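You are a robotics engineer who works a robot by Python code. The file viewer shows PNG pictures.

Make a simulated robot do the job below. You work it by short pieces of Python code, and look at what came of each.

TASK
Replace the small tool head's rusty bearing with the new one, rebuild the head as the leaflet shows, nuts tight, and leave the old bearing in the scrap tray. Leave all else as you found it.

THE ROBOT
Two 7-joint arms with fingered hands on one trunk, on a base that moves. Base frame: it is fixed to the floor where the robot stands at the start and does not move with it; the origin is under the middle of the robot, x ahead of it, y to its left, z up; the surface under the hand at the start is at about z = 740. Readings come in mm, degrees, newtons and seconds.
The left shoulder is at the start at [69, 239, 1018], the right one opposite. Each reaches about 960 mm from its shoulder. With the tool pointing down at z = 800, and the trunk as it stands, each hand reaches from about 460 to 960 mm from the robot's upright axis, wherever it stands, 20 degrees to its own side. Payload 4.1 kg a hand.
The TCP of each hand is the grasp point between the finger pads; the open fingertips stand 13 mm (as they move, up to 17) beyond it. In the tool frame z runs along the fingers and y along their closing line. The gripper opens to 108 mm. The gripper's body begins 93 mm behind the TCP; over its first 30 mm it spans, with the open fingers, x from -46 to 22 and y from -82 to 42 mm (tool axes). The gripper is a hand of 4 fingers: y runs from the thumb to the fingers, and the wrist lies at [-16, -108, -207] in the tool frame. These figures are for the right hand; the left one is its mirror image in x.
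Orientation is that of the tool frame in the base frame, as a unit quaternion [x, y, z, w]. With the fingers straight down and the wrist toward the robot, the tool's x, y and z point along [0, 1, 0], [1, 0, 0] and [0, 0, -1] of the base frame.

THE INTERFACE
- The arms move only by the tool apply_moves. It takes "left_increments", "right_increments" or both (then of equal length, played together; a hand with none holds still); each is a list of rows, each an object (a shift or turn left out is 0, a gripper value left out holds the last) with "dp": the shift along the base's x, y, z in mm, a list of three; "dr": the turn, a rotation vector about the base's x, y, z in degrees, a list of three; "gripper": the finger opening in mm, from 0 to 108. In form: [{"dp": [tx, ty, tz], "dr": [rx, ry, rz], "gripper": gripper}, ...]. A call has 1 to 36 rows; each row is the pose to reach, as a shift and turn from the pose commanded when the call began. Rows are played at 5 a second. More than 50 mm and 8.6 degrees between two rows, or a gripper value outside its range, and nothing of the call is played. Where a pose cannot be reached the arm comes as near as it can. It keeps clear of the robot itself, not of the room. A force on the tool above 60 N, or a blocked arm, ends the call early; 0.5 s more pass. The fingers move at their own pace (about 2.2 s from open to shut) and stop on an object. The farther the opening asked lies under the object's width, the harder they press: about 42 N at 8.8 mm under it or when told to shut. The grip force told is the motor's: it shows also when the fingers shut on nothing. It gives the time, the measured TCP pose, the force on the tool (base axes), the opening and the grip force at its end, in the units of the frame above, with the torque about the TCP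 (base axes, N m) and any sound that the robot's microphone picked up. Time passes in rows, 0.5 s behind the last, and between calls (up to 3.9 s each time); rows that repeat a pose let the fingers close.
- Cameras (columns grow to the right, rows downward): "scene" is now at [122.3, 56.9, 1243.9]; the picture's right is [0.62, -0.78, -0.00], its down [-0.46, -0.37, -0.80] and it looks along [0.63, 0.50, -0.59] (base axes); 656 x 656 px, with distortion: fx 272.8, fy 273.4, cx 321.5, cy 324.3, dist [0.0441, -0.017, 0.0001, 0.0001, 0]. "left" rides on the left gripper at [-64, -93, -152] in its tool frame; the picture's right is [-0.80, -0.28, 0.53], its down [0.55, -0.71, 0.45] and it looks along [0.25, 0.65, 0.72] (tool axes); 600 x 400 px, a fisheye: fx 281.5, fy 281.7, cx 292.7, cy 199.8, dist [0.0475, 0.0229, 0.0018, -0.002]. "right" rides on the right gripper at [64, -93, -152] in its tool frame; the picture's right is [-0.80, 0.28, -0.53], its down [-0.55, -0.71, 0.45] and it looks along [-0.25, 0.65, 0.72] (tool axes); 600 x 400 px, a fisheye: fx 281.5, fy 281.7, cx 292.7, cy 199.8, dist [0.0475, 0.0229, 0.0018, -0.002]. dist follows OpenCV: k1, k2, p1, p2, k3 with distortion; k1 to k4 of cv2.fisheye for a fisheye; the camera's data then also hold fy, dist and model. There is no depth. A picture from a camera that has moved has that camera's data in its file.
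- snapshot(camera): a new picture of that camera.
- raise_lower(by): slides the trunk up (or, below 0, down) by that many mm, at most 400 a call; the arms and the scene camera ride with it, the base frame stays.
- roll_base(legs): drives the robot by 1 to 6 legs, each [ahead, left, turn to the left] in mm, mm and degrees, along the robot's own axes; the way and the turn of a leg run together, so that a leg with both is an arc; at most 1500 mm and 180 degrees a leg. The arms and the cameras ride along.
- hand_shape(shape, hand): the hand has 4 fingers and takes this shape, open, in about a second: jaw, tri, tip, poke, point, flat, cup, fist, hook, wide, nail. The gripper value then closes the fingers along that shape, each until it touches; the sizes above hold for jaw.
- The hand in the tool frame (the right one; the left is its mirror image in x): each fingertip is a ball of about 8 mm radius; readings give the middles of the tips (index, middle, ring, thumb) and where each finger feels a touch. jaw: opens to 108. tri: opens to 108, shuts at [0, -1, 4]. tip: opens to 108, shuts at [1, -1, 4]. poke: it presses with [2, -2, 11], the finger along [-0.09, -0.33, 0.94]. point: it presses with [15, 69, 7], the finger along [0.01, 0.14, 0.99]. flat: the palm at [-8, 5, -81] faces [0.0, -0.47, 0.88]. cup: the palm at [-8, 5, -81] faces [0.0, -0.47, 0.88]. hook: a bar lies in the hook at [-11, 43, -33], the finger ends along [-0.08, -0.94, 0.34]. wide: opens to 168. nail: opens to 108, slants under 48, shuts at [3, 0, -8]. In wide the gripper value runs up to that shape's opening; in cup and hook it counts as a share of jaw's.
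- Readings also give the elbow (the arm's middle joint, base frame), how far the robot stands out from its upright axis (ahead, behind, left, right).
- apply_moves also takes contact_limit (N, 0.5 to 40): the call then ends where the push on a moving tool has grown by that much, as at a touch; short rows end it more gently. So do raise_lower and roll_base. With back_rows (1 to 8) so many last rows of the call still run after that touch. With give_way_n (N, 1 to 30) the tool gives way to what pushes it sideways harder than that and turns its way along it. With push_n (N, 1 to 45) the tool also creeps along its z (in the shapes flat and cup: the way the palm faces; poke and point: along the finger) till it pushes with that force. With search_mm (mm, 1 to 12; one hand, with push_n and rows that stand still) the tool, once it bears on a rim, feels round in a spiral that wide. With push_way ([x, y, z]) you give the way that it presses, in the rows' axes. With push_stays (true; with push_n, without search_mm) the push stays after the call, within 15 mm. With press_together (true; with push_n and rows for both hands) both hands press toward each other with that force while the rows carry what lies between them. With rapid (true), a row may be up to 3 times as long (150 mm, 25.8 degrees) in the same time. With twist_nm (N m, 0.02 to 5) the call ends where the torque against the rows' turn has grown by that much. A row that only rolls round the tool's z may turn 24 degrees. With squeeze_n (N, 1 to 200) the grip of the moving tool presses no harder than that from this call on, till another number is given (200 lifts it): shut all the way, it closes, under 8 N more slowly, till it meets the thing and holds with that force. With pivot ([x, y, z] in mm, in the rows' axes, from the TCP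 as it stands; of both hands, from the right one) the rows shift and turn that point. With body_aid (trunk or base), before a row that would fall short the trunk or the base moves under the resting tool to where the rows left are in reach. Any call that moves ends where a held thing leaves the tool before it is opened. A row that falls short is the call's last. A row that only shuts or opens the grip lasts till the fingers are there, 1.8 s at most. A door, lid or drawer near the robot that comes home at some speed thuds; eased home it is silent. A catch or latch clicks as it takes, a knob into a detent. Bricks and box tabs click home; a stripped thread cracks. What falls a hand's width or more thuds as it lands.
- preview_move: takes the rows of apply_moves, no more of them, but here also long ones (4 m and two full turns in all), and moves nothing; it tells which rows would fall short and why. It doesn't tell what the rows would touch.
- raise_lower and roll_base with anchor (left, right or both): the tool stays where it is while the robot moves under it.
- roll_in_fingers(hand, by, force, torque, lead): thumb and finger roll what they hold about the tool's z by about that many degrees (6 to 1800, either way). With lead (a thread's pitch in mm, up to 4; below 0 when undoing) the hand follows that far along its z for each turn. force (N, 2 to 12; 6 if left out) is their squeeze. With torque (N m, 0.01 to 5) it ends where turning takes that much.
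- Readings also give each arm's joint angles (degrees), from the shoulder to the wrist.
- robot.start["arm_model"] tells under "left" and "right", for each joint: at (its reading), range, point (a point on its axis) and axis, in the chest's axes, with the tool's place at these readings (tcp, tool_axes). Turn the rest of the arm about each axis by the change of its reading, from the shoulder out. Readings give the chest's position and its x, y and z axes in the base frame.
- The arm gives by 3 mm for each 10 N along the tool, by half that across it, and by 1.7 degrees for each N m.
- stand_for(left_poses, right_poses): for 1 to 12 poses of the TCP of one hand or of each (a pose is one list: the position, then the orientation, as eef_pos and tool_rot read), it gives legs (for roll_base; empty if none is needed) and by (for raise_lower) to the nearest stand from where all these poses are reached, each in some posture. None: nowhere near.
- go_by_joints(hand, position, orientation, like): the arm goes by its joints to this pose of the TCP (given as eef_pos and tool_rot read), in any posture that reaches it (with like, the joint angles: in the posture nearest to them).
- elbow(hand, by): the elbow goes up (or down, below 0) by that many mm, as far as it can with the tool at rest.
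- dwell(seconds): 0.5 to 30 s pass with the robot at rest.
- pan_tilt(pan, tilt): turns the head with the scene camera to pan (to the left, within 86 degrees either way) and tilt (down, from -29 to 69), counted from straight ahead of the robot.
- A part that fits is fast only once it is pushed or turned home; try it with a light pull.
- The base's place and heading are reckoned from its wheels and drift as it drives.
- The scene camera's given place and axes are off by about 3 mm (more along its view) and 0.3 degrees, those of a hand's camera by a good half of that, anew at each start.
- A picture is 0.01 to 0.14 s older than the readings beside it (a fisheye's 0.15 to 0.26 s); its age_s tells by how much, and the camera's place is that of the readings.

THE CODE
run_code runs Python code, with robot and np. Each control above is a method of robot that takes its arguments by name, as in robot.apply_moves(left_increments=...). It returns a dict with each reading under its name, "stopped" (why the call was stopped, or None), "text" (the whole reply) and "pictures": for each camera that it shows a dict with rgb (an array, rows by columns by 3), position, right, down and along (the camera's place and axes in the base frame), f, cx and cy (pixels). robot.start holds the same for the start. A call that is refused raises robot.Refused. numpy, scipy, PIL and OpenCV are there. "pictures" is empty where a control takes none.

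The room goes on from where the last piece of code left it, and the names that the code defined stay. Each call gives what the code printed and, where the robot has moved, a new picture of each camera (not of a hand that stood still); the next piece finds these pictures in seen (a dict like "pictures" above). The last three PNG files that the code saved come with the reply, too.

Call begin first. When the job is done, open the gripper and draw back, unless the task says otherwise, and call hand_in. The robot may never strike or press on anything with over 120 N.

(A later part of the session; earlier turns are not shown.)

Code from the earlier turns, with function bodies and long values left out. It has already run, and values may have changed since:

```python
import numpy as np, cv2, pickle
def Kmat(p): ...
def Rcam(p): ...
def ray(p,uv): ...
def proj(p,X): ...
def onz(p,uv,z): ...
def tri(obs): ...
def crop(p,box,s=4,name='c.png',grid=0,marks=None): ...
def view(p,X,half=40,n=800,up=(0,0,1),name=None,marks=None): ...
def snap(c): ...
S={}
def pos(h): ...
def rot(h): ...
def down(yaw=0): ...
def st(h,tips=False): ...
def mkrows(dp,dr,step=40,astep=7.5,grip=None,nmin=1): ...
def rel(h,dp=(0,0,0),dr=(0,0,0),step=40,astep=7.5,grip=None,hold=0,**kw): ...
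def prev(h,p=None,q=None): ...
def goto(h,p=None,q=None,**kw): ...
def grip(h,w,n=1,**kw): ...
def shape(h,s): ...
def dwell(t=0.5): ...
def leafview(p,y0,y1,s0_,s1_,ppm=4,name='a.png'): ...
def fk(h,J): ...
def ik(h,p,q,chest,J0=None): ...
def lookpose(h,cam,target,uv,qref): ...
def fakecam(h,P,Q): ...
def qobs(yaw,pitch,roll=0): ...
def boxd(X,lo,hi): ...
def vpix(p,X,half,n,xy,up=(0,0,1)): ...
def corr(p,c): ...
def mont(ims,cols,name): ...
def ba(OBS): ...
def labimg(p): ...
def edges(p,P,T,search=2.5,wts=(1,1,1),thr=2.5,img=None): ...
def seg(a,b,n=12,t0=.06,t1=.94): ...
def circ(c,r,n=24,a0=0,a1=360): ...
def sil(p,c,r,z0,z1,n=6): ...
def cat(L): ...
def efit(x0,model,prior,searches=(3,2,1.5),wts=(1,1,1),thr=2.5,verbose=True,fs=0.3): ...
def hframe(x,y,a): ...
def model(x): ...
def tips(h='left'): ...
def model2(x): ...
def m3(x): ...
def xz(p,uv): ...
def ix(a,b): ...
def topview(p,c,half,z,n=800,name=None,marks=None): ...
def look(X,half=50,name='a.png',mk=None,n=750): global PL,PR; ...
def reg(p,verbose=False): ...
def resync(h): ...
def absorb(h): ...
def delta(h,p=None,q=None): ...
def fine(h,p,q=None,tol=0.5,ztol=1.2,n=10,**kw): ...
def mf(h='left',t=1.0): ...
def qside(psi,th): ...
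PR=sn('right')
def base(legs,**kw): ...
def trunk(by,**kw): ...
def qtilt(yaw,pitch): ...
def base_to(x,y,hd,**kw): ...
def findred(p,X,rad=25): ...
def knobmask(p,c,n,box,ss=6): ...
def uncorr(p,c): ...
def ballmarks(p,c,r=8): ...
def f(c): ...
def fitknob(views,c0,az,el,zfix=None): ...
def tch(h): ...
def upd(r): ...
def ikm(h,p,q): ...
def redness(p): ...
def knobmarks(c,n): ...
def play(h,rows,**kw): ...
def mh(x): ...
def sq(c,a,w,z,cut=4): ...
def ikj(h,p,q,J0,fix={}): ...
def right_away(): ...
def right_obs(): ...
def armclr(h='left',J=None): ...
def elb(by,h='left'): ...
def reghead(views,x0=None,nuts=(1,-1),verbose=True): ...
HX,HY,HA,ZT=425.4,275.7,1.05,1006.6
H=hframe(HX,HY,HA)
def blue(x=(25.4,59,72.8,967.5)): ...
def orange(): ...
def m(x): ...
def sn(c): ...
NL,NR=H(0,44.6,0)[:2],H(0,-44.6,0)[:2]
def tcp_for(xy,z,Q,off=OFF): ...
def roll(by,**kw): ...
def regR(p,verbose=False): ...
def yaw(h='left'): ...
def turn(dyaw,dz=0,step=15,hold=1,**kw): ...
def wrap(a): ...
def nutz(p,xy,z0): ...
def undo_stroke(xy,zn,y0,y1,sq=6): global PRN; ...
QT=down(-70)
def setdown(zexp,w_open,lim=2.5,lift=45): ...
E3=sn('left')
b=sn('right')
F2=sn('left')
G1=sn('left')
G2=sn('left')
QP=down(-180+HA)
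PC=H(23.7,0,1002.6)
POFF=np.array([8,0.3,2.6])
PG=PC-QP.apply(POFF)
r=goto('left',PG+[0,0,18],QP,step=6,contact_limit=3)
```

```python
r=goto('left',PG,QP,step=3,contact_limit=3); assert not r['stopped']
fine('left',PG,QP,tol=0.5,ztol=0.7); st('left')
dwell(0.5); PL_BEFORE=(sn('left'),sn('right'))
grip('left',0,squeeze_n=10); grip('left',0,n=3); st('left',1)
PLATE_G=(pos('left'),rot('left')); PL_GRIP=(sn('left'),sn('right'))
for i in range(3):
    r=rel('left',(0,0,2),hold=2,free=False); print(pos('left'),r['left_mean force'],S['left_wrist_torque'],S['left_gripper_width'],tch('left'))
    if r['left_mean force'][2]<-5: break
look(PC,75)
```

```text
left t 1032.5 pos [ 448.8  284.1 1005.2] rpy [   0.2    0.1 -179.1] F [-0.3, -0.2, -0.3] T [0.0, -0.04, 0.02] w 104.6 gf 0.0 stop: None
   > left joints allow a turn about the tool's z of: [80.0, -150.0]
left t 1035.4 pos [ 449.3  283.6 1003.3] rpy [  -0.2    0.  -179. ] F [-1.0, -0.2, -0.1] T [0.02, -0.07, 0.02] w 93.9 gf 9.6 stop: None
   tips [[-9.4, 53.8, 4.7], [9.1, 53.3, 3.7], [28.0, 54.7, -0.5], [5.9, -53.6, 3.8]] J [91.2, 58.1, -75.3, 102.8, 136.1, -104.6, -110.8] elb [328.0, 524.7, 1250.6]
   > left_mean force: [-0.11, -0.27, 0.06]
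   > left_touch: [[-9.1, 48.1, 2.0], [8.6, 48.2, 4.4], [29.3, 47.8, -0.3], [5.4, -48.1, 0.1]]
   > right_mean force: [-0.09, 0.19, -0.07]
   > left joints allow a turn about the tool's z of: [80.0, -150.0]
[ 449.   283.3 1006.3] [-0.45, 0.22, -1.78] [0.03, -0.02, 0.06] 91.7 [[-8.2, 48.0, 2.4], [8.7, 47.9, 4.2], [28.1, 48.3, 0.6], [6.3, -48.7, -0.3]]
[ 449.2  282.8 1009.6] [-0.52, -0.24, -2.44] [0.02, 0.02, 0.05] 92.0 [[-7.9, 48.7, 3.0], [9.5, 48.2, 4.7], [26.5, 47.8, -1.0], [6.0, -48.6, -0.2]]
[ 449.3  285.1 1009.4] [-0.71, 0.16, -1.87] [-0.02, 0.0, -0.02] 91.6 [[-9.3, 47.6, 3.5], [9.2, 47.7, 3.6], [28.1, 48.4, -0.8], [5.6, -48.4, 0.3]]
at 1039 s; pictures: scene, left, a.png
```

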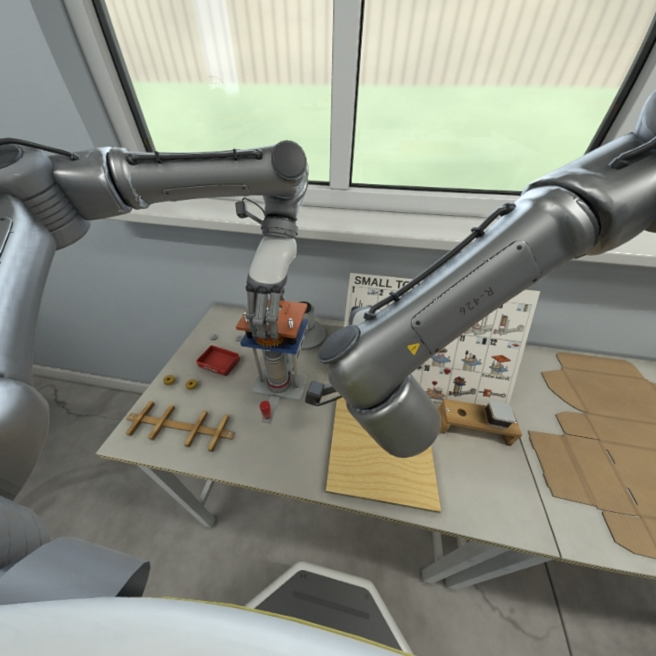

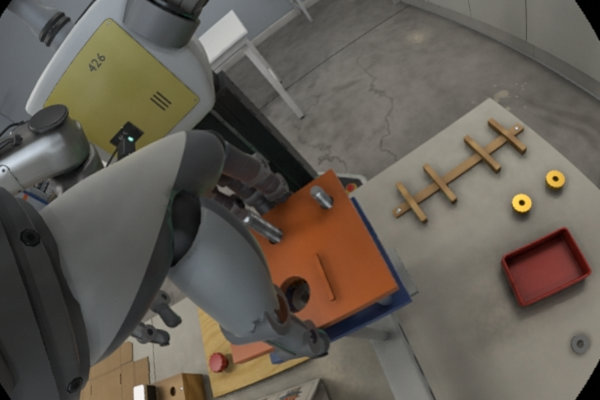

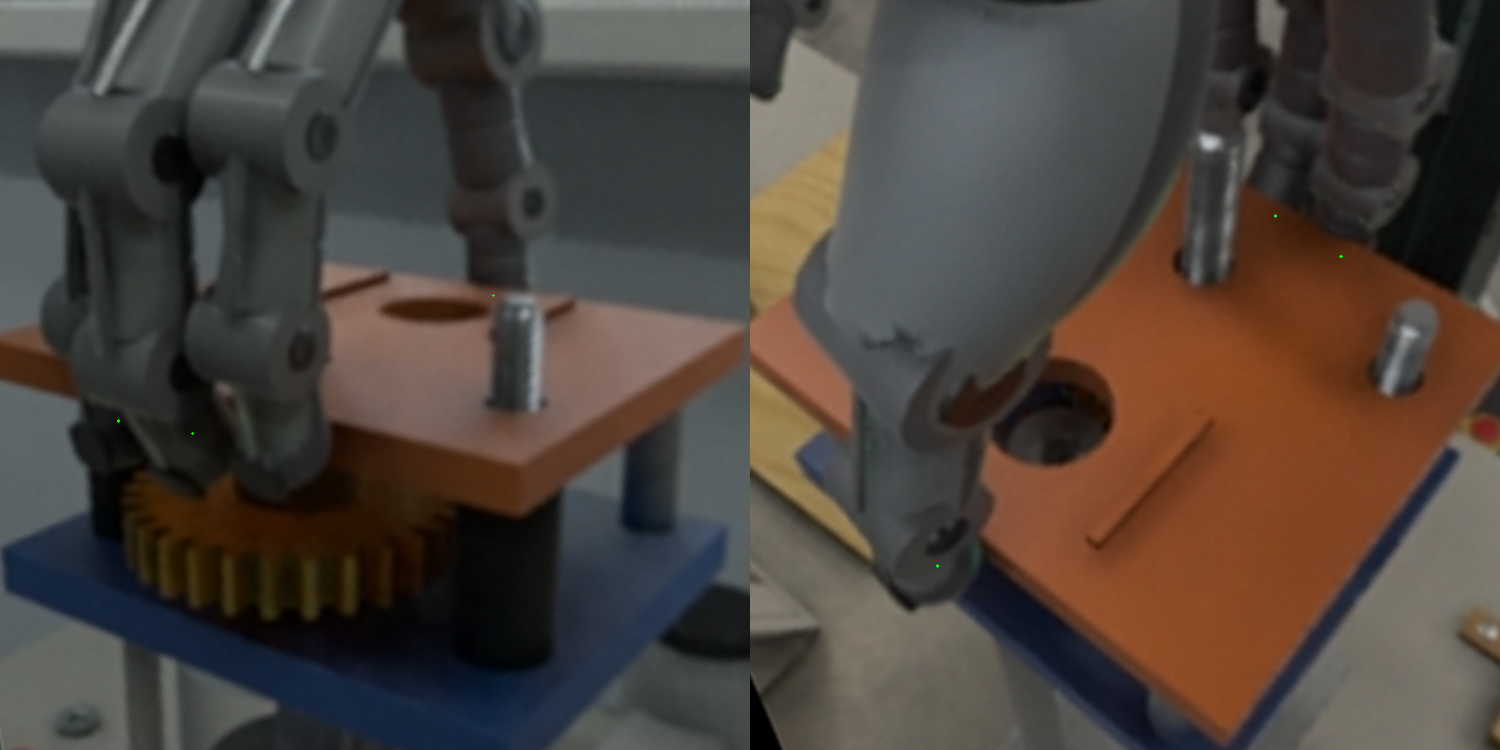

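```python
for i in range(5):
    r=rel('left',(0,0,9),step=3,hold=2,free=False,contact_limit=5); print(pos('left'),r.get('left_mean force'),S['left_gripper_width'],tch('left'),r['stopped'])
    if r['stopped']: break
look(H(15,0,1020),80)
```

```text
[ 449.3  283.1 1019. ] [0.22, 0.42, -1.96] 91.2 [[-9.3, 48.3, 3.0], [9.0, 48.3, 3.7], [27.6, 47.9, -0.5], [5.7, -47.9, 0.5]] None
[ 449.1  283.5 1028.6] [-0.24, -0.15, -2.3] 91.2 [[-8.4, 47.2, 2.8], [9.0, 46.8, 2.9], [27.5, 47.9, 1.0], [5.9, -47.9, 0.4]] None
[ 449.3  283.1 1037.9] [-0.17, 0.24, -2.09] 91.2 [[-9.0, 47.8, 3.4], [8.4, 48.2, 4.2], [28.2, 48.4, -0.5], [5.7, -47.5, 0.2]] None
[ 449.5  283.6 1048.2] [0.01, 0.38, -1.98] 91.2 [[-8.6, 47.8, 3.1], [9.3, 46.8, 4.6], [28.0, 47.1, -0.1], [6.0, -49.3, 0.7]] None
[ 449.7  284.  1055.1] [-0.21, -0.28, -2.43] 91.3 [[-9.3, 46.3, 3.0], [8.9, 46.4, 4.1], [26.7, 48.4, 0.3], [6.0, -49.2, -0.5]] None
at 1046 s; pictures: scene, left, a.png
```

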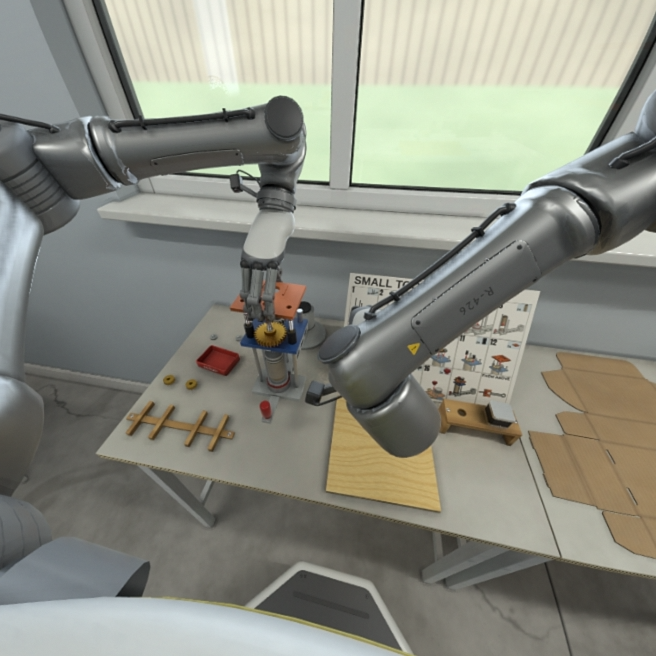

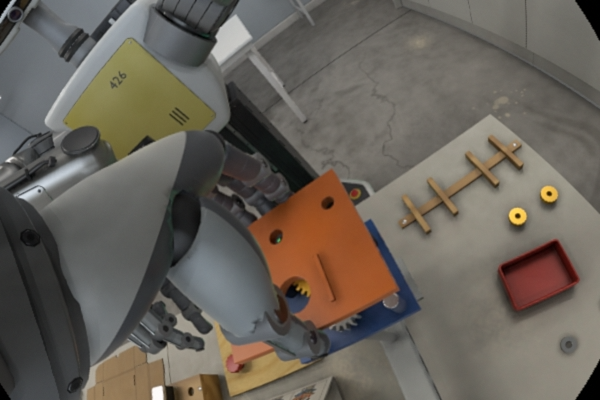

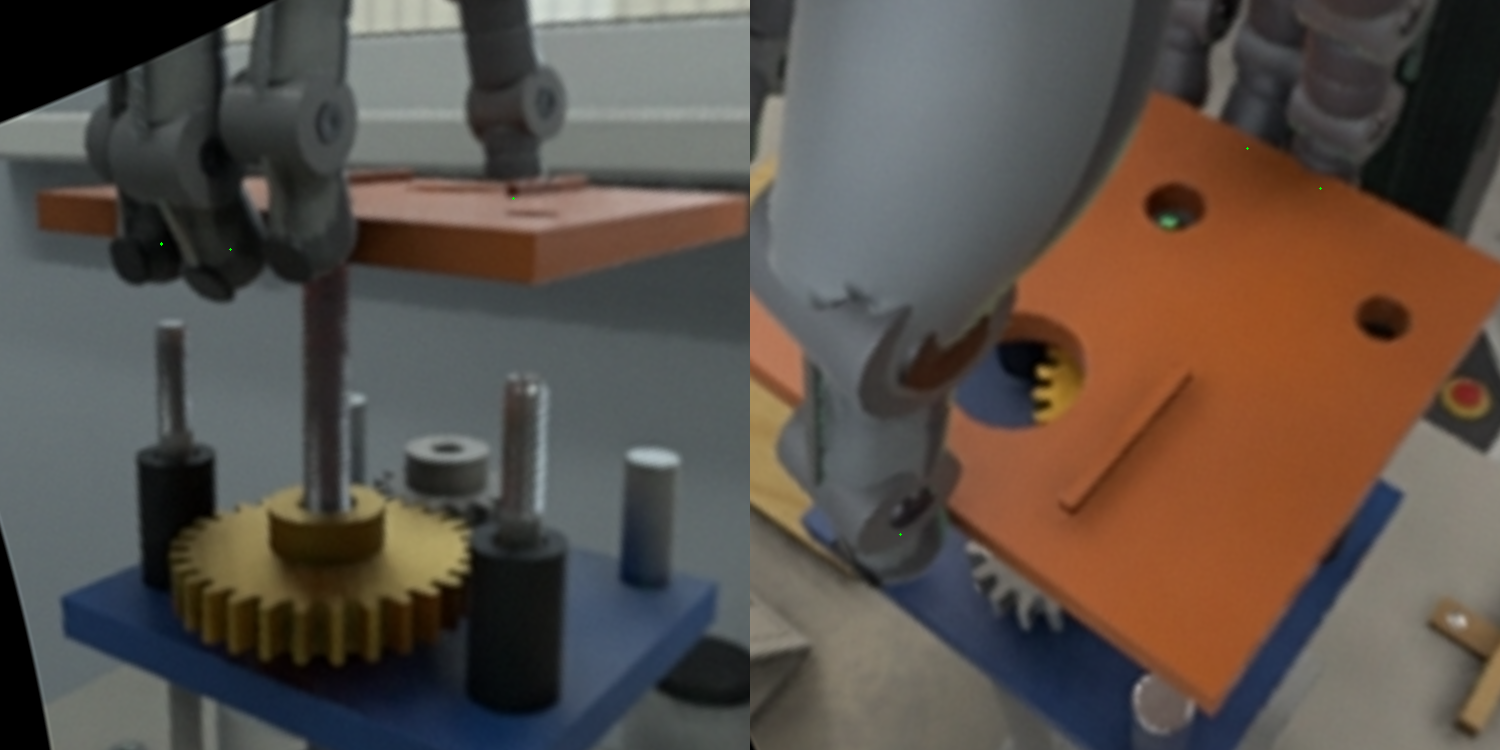

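```python
PLATE_UP=(PL,PR,pos('left'),rot('left'))
rel('left',(0,0,25),step=10)
print(prev('left',(312.5,501.5,800),QP).split('\n')[0])
r=goto('left',(400,470,1070),QP,step=25); st('left',1); print(armclr())
r=goto('left',(312.5,501.5,900),QP,step=25); st('left',1)
r=goto('left',(312.5,501.5,800),QP,step=20,hold=2); st('left',1); print(armclr())
```

```text
every row is in reach
left t 1049.4 pos [ 399.6  470.7 1071.2] rpy [  -0.2    0.  -179. ] F [0.0, -0.4, -1.8] T [0.03, -0.01, 0.0] w 91.3 gf 10.0 stop: None
   tips [[-9.1, 52.9, 4.5], [8.8, 53.4, 4.2], [28.1, 53.3, 1.6], [5.5, -53.9, 1.6]] J [98.2, 82.7, -83.0, 107.5, 138.4, -115.5, -127.4] elb [205.5, 623.8, 1297.5]
   > left_touch: [[-8.7, 47.4, 3.1], [9.6, 46.4, 3.8], [28.3, 46.8, 1.0], [5.7, -48.6, 0.0]]
   > left joints allow a turn about the tool's z of: [50.0, -170.0]
228
left t 1051.5 pos [311.8 502.1 901.1] rpy [  -0.3    0.  -179. ] F [0.6, 0.6, -1.9] T [-0.02, 0.03, -0.02] w 91.3 gf 10.1 stop: None
   tips [[-9.1, 52.9, 4.5], [8.8, 53.4, 4.2], [28.1, 53.3, 1.6], [5.5, -53.9, 1.6]] J [81.4, 90.8, -90.9, 126.5, 121.5, -94.7, -131.5] elb [158.9, 663.8, 1247.5]
   > left_touch: [[-8.6, 47.3, 2.7], [9.4, 46.2, 4.5], [27.9, 47.4, 1.5], [5.9, -49.9, 0.0]]
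   > left joints allow a turn about the tool's z of: [50.0, -130.0]
left t 1053.4 pos [313.  501.6 799.6] rpy [  -0.2    0.1 -179. ] F [0.8, 0.1, -2.4] T [0.01, 0.02, 0.04] w 91.3 gf 9.6 stop: None
   tips [[-8.5, 52.5, 5.3], [8.8, 53.4, 4.2], [27.8, 53.1, 0.2], [5.5, -53.9, 1.6]] J [72.7, 84.0, -96.2, 122.9, 111.7, -84.6, -132.8] elb [191.8, 656.1, 1203.6]
   > left_mean force: [-0.07, 0.48, -2.48]
   > left_touch: [[-7.4, 47.2, 2.7], [9.1, 47.6, 4.2], [27.5, 46.9, 0.0], [5.5, -48.2, 0.7]]
   > right_mean force: [-0.1, 0.04, 0.23]
   > left joints allow a turn about the tool's z of: [70.0, -120.0]
149
at 1053 s; pictures: scene, left
```

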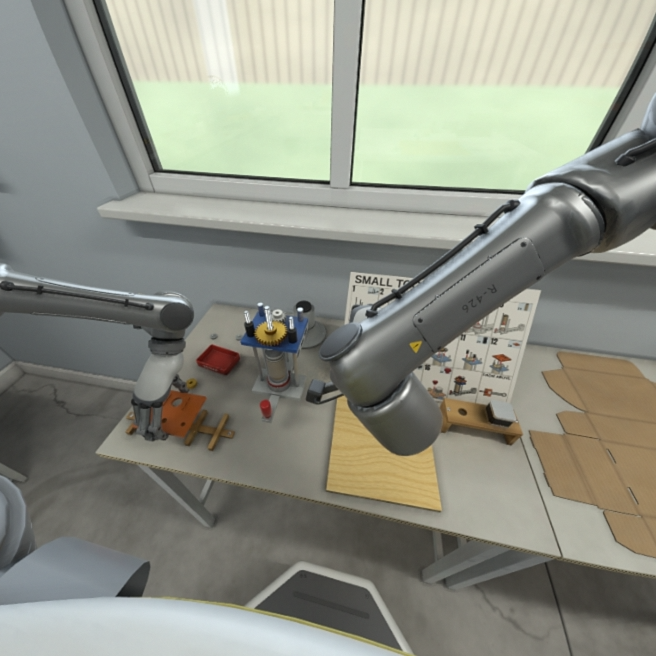

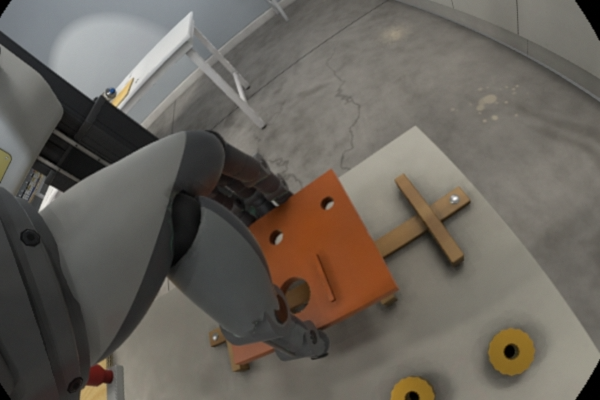

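```python
PLATE_R=setdown(765,108,lim=4,lift=60)
H1=sn('left')
goto('left',(330,500,1000),down(-150),step=30); goto('left',(440,400,1100),down(-90),step=30); shape('left','tri'); grip('left',20)
goto('left',(HX+60,HY+14,1080),down(-60),hold=2); dwell(0.5); H2=sn('left'); st('left',1)
goto('left',(HX+60,HY+55,1070),down(-15),hold=2); dwell(0.5); H3=sn('left'); st('left',1)
H4=regR(sn('right'))
topview(H1,(312,493),90,767,600,'a.png')
mont([topview(H2,(HX+20,HY),70,987.5,750),topview(H3,(HX+20,HY),70,987.5,750)],2,'b.png')
view(H4,H(15,0,995),70,1000,name='c.png')
```

```text
left t 1058.7 pos [311.6 500.8 759.7] rpy [  -0.1   -0.1 -179. ] F [0.6, 0.5, -1.1] T [0.0, 0.04, -0.03] w 91.3 gf 9.9 stop: None
   > left_mean force: [-0.1, 0.0, -1.13]
   > left_touch: [[-9.5, 46.9, 3.3], [8.7, 47.2, 4.1], [27.0, 47.2, 0.1], [6.6, -48.8, 0.0]]
   > right_mean force: [-0.26, -0.34, -0.07]
left t 1072.4 pos [ 486.7  289.1 1080.6] rpy [ -0.3  -0.1 -60. ] F [0.1, 0.0, -0.1] T [-0.01, 0.0, 0.03] w 20.9 gf 0.1 stop: None
   tips [[-9.4, 17.5, 3.2], [8.9, 18.1, 3.7], [27.3, -8.3, -60.6], [-0.2, -18.3, 2.8]] J [107.8, 84.5, -92.7, 125.2, 113.4, -45.4, -1.6] elb [191.0, 622.2, 1324.9]
   > left_mean force: [-0.17, 0.05, 0.14]
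   > right_mean force: [0.04, -0.09, 0.02]
left t 1074.6 pos [ 486.3  330.7 1070.8] rpy [ -0.2  -0.  -15. ] F [-0.3, -0.7, -0.5] T [-0.01, -0.01, -0.02] w 20.9 gf 0.1 stop: None
   tips [[-9.4, 17.5, 3.2], [8.9, 18.1, 3.7], [27.3, -8.3, -60.6], [-0.2, -18.3, 2.8]] J [109.0, 88.8, -100.3, 137.5, 72.6, -54.5, 64.9] elb [164.3, 637.1, 1317.7]
   > left_mean force: [0.13, 0.15, -0.09]
   > right_mean force: [-0.11, -0.14, -0.15]
at 1075 s; pictures: scene, left, a.png, b.png, c.png
```

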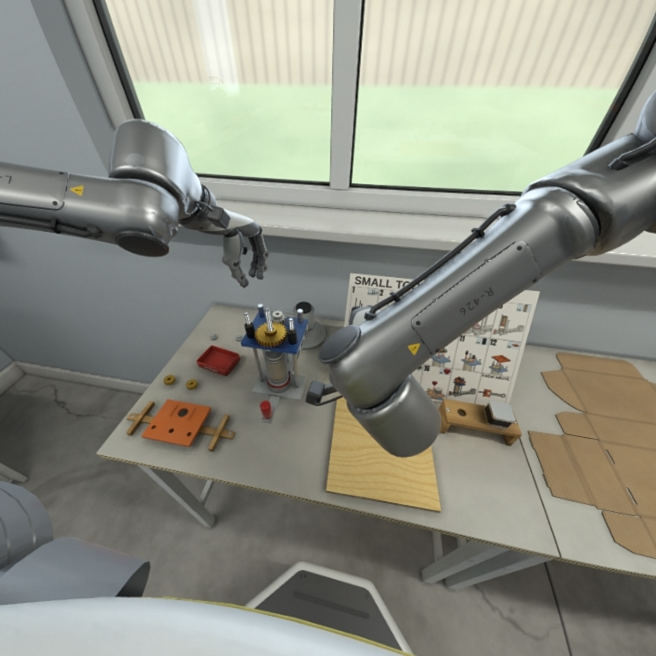

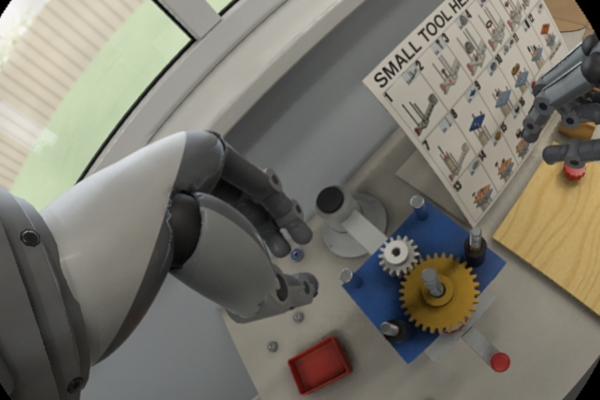

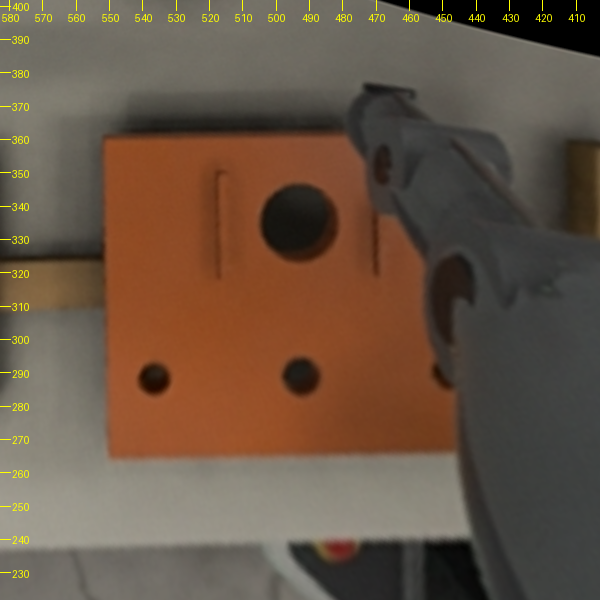

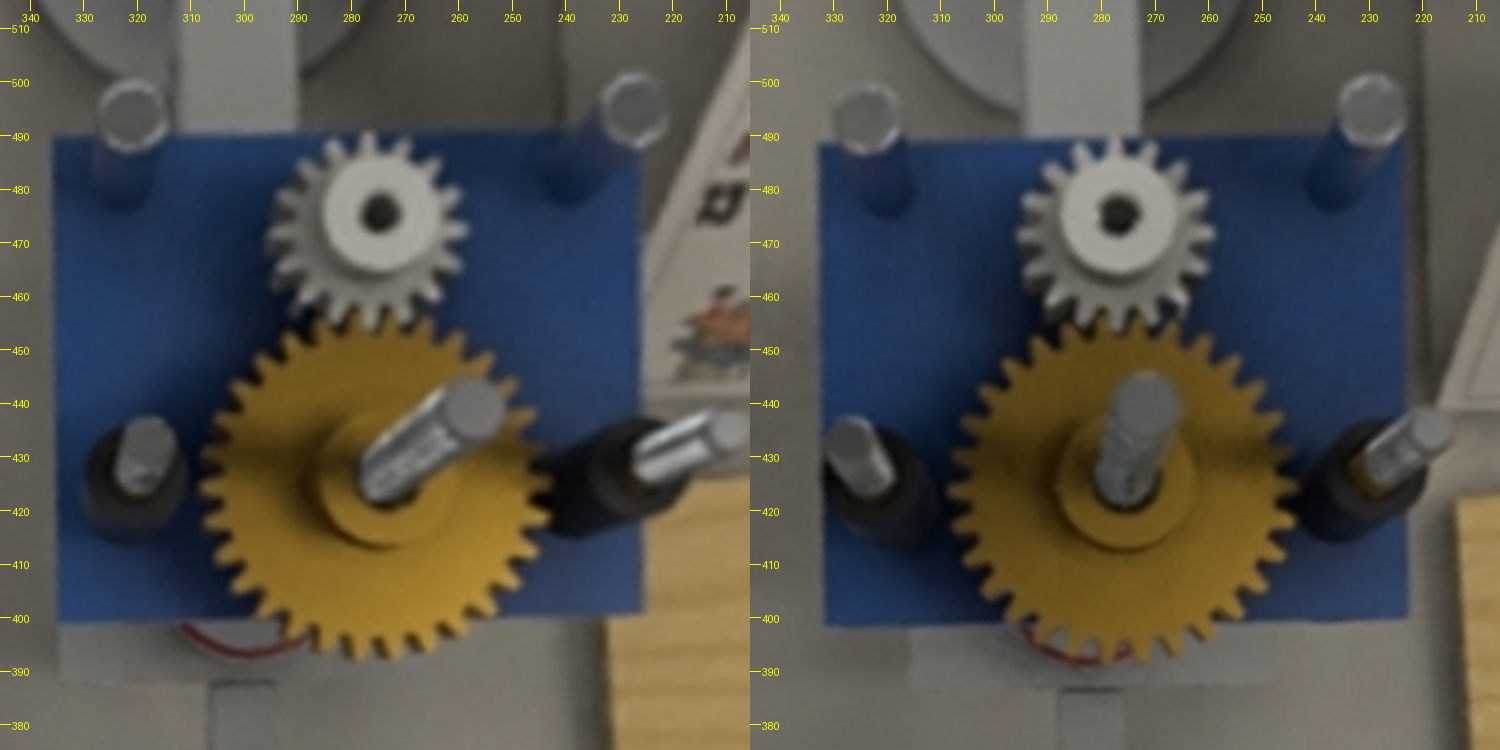

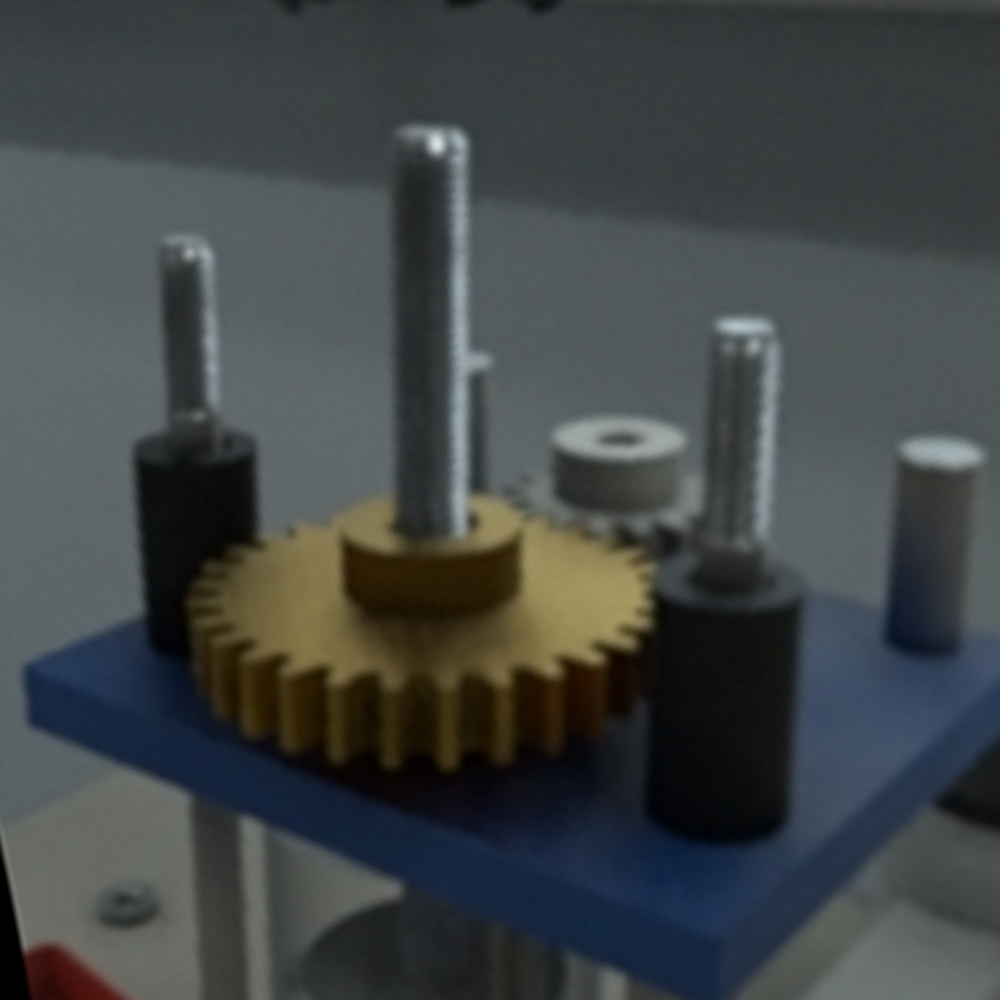

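```python
GEAR_PICS=(H2,H3,H4)
QG=down(-225); GOFF=np.array([0.3,-0.4,3.6])
goto('left',(HX+20,HY+20,1090),down(-90),step=25); goto('left',(HX,HY,1085),down(-170),grip=78); r=goto('left',(HX,HY,1070),QG); st('left',1)
GG=tcp_for((HX,HY),982,QG,GOFF); print(prev('left',GG,QG).split('\n')[0])
r=goto('left',GG+[0,0,45],QG,step=6,contact_limit=3); st('left')
if not r['stopped']: r=goto('left',GG+[0,0,18],QG,step=4,contact_limit=3); dwell(0.5); st('left',1)
look((HX,HY,1005),70)
```

```text
left t 1082.0 pos [ 424.9  275.7 1069. ] rpy [  0.2   0.3 135.2] F [-0.1, 0.2, 0.5] T [-0.01, 0.0, -0.02] w 79.1 gf 0.0 stop: None
   tips [[-10.2, 46.3, 4.2], [9.8, 47.2, 4.3], [27.3, -8.3, -60.6], [4.9, -46.6, 2.9]] J [111.3, 55.5, -89.3, 112.6, 134.4, -111.1, -147.4] elb [317.3, 478.9, 1347.4]
   > left joints allow a turn about the tool's z of: [30.0, -170.0]
every row is in reach
left t 1083.9 pos [ 424.3  277.  1030.8] rpy [  0.2   0.3 135.3] F [0.0, 0.0, -0.6] T [0.02, 0.02, -0.01] w 79.1 gf 0.0 stop: None
   > left joints allow a turn about the tool's z of: [40.0, -160.0]
left t 1086.1 pos [ 423.4  277.9 1003.6] rpy [  0.1  -0.3 134.9] F [0.5, 0.2, 0.5] T [0.01, -0.02, -0.01] w 79.1 gf 0.1 stop: None
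   tips [[-10.2, 46.3, 4.2], [9.8, 47.2, 4.3], [27.3, -8.3, -60.6], [4.9, -46.6, 2.9]] J [105.7, 53.7, -91.7, 115.7, 128.2, -105.8, -146.1] elb [337.1, 480.5, 1312.8]
   > left_mean force: [0.11, -0.58, 0.15]
   > right_mean force: [0.16, -0.23, 0.0]
at 1086 s; pictures: scene, left, a.png
```

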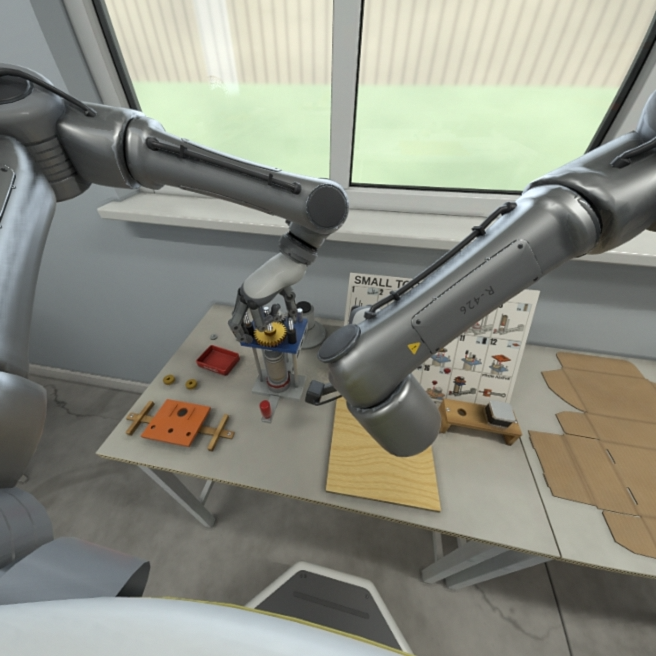

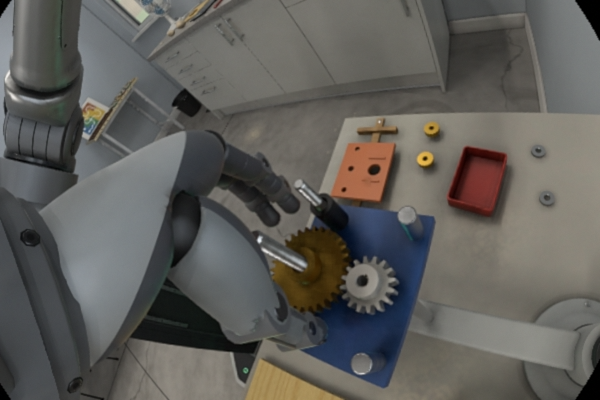

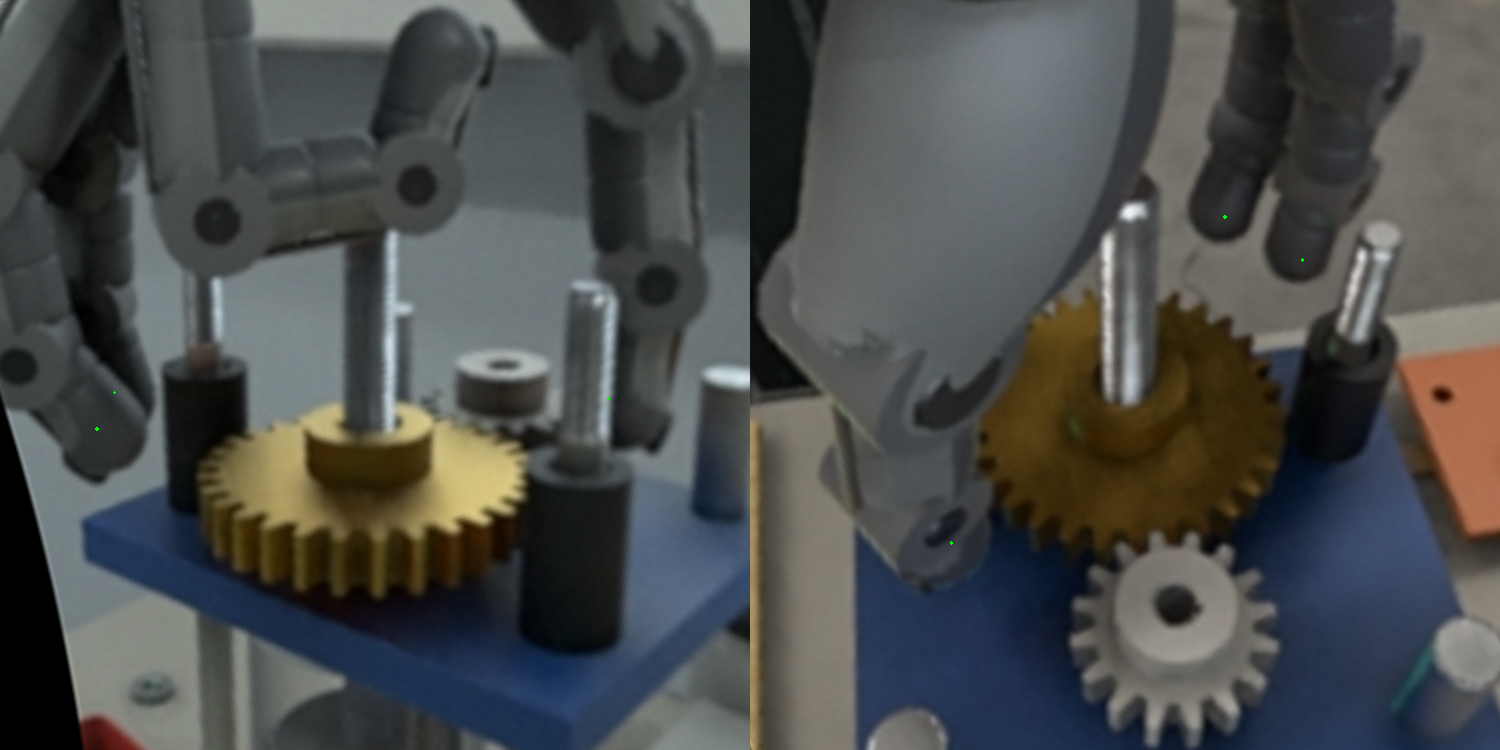

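```python
print(GG,QG)
st('left',True)
```

```text
[425.3 276.2 985.6] Rotation.from_matrix(array([[-0.7, -0.7,  0. ],
                            [-0.7,  0.7, -0. ],
                            [ 0. ,  0. , -1. ]]))
left t 1086.1 pos [ 423.4  277.9 1003.6] rpy [  0.1  -0.3 134.9] F [0.5, 0.2, 0.5] T [0.01, -0.02, -0.01] w 79.1 gf 0.1 stop: None
   tips [[-10.2, 46.3, 4.2], [9.8, 47.2, 4.3], [27.3, -8.3, -60.6], [4.9, -46.6, 2.9]] J [105.7, 53.7, -91.7, 115.7, 128.2, -105.8, -146.1] elb [337.1, 480.5, 1312.8]
   > left_mean force: [0.11, -0.58, 0.15]
   > right_mean force: [0.16, -0.23, 0.0]
at 1086 s; pictures: none, as the robot has not moved
```

```python
goto('left',GG,QG,contact_limit=4); st('left')
fine('left',GG,QG); st('left',True)
G1=look(np.array([HX,HY,985.]),half=65)
```

```text
left t 1087.4 pos [426.8 276.6 987. ] rpy [ -0.3   0.1 134.9] F [0.8, 0.6, -0.6] T [0.02, -0.01, -0.02] w 79.1 gf 0.1 stop: None
   > left joints allow a turn about the tool's z of: [40.0, -160.0]
left t 1090.1 pos [425.1 276.5 985.2] rpy [  0.3  -0.2 134.8] F [-0.2, -0.4, 0.1] T [0.0, 0.0, 0.0] w 79.1 gf 0.1 stop: None
   tips [[-10.2, 46.3, 4.2], [9.8, 47.2, 4.3], [27.3, -8.3, -60.6], [4.9, -46.6, 2.9]] J [104.4, 52.9, -92.9, 115.8, 126.6, -104.0, -146.2] elb [341.3, 477.4, 1305.4]
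   > left joints allow a turn about the tool's z of: [40.0, -160.0]
at 1090 s; pictures: scene, left, a.png
```

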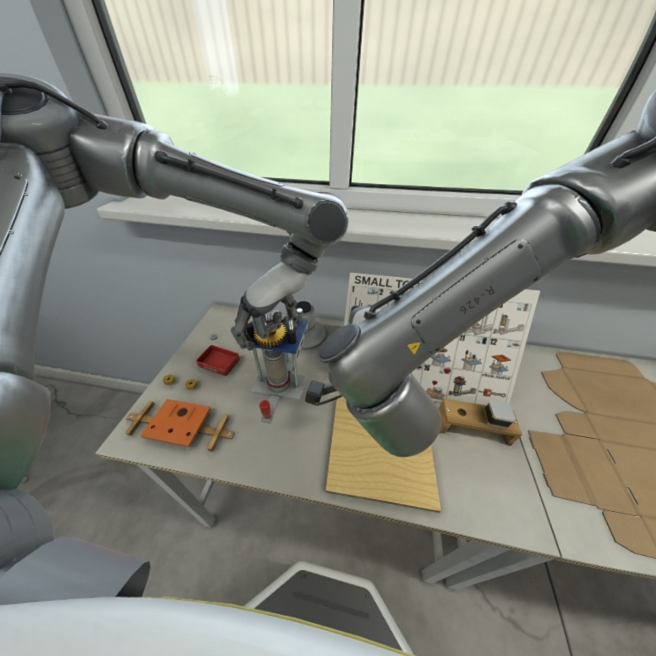

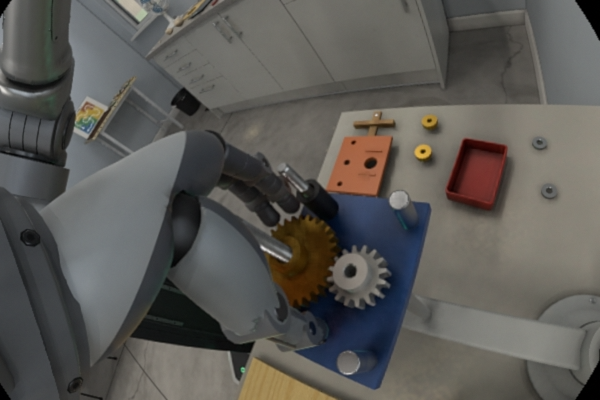

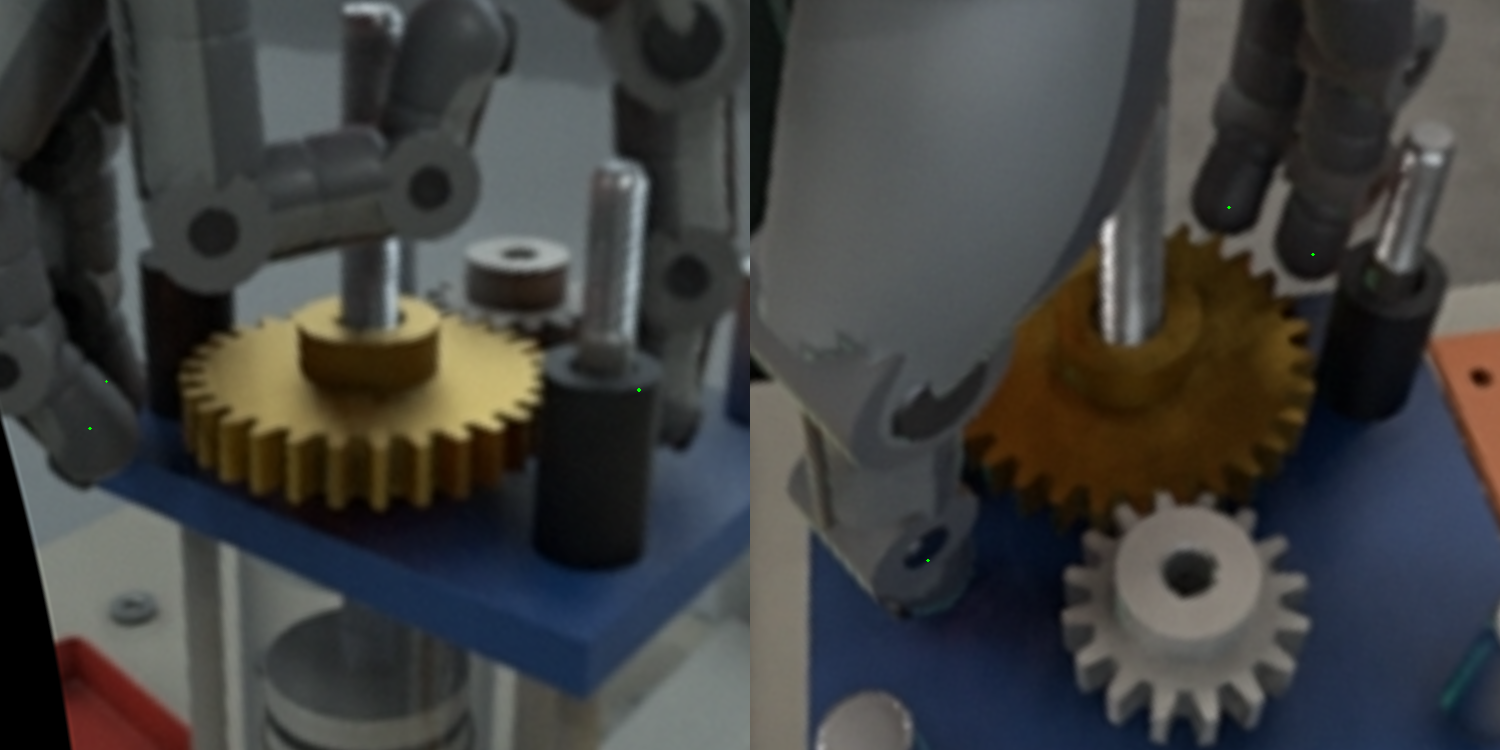

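```python
grip('left',0,n=3,squeeze_n=6); st('left',True); print(tch('left'))
dwell(0.5); st('left',True); print(tch('left'))
GEAR_G=(pos('left').copy(),rot('left'))
G2=look(np.array([HX,HY,985.]),half=65)
```

```text
left t 1092.4 pos [424.9 276.4 985.1] rpy [  0.3  -0.2 134.8] F [0.0, -0.7, -0.1] T [0.03, -0.01, 0.01] w 52.1 gf 6.3 stop: None
   tips [[-10.5, 31.5, 3.7], [8.9, 32.7, 4.2], [26.8, -7.2, -69.7], [3.2, -36.1, 3.0]] J [104.4, 52.9, -93.0, 115.9, 126.6, -104.0, -146.2] elb [341.3, 477.4, 1305.4]
   > left_mean force: [0.16, 0.21, -0.15]
   > left_touch: [[-7.1, 27.1, 4.1], [8.9, 27.4, 4.1], -, [3.2, -29.1, 3.5]]
   > right_mean force: [0.13, -0.12, 0.11]
   > left joints allow a turn about the tool's z of: [40.0, -160.0]
[[-7.1, 27.1, 4.1], [8.9, 27.4, 4.1], [3.2, -29.1, 3.5]]
left t 1092.9 pos [424.9 276.5 985.1] rpy [  0.3  -0.2 134.8] F [-0.3, 0.4, -0.6] T [0.04, -0.01, 0.0] w 51.7 gf 6.0 stop: None
   tips [[-9.9, 32.1, 4.9], [8.9, 32.7, 4.2], [26.6, -5.1, -70.5], [3.2, -36.1, 3.0]] J [104.5, 52.9, -93.0, 115.8, 126.6, -104.0, -146.2] elb [340.1, 478.5, 1305.0]
   > left_mean force: [-0.12, 0.48, 0.24]
   > left_touch: [[-6.4, 27.1, 4.1], [9.1, 27.5, 4.5], -, [3.8, -29.7, 2.6]]
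   > right_mean force: [0.11, -0.01, -0.23]
[[-6.4, 27.1, 4.1], [9.1, 27.5, 4.5], [3.8, -29.7, 2.6]]
at 1093 s; pictures: scene, left, a.png
```

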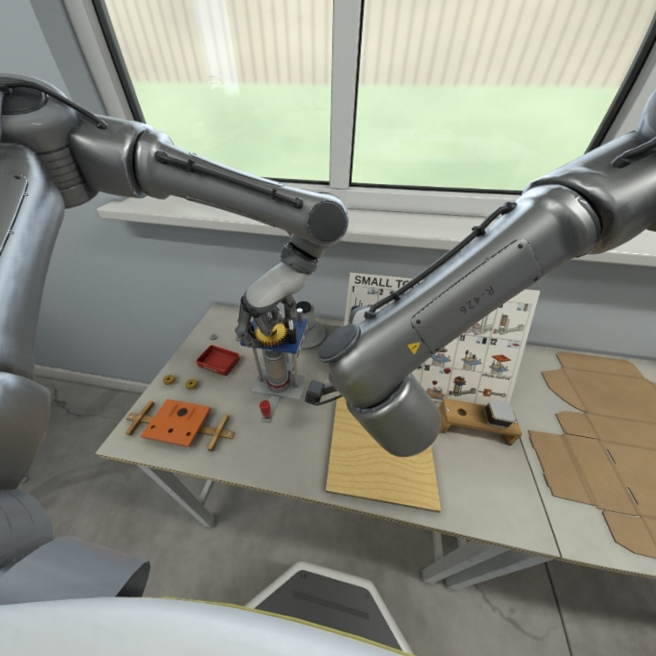

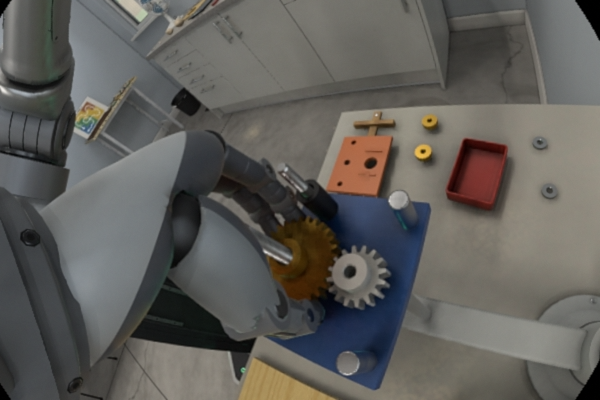

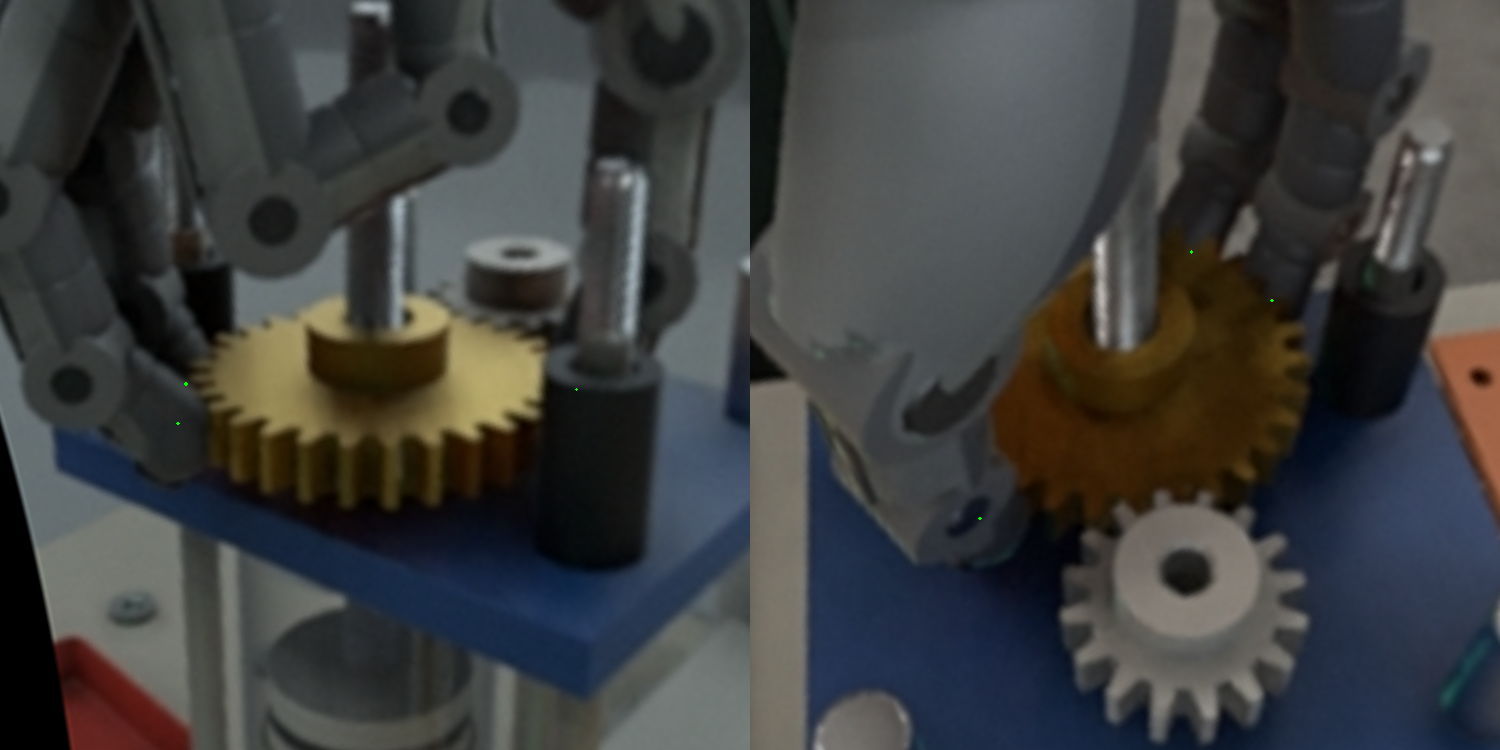

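```python
play('left',[{'dp':[-0.7,0.7,2]},{'dp':[-0.7,0.7,5]},{'dp':[-0.7,0.7,9]},{'dp':[-0.7,0.7,14]},{'dp':[-0.7,0.7,14]}],contact_limit=5); st('left',True)
G3=look(np.array([HX,HY,995.]),half=65)
```

```text
left t 1094.4 pos [ 424.5  278.  1000. ] rpy [  0.3  -0.2 134.8] F [-0.2, -0.9, -2.1] T [0.01, -0.02, 0.01] w 52.1 gf 5.7 stop: None
   tips [[-9.9, 32.1, 4.9], [8.9, 32.7, 4.2], [26.3, -4.1, -71.7], [3.2, -36.1, 3.0]] J [105.5, 53.7, -92.1, 115.7, 127.9, -105.3, -146.4] elb [335.1, 477.7, 1310.5]
   > left_touch: [[-6.7, 26.2, 3.6], [9.0, 26.8, 4.5], -, [4.1, -29.7, 3.0]]
   > left joints allow a turn about the tool's z of: [40.0, -160.0]
at 1094 s; pictures: scene, left, a.png
```

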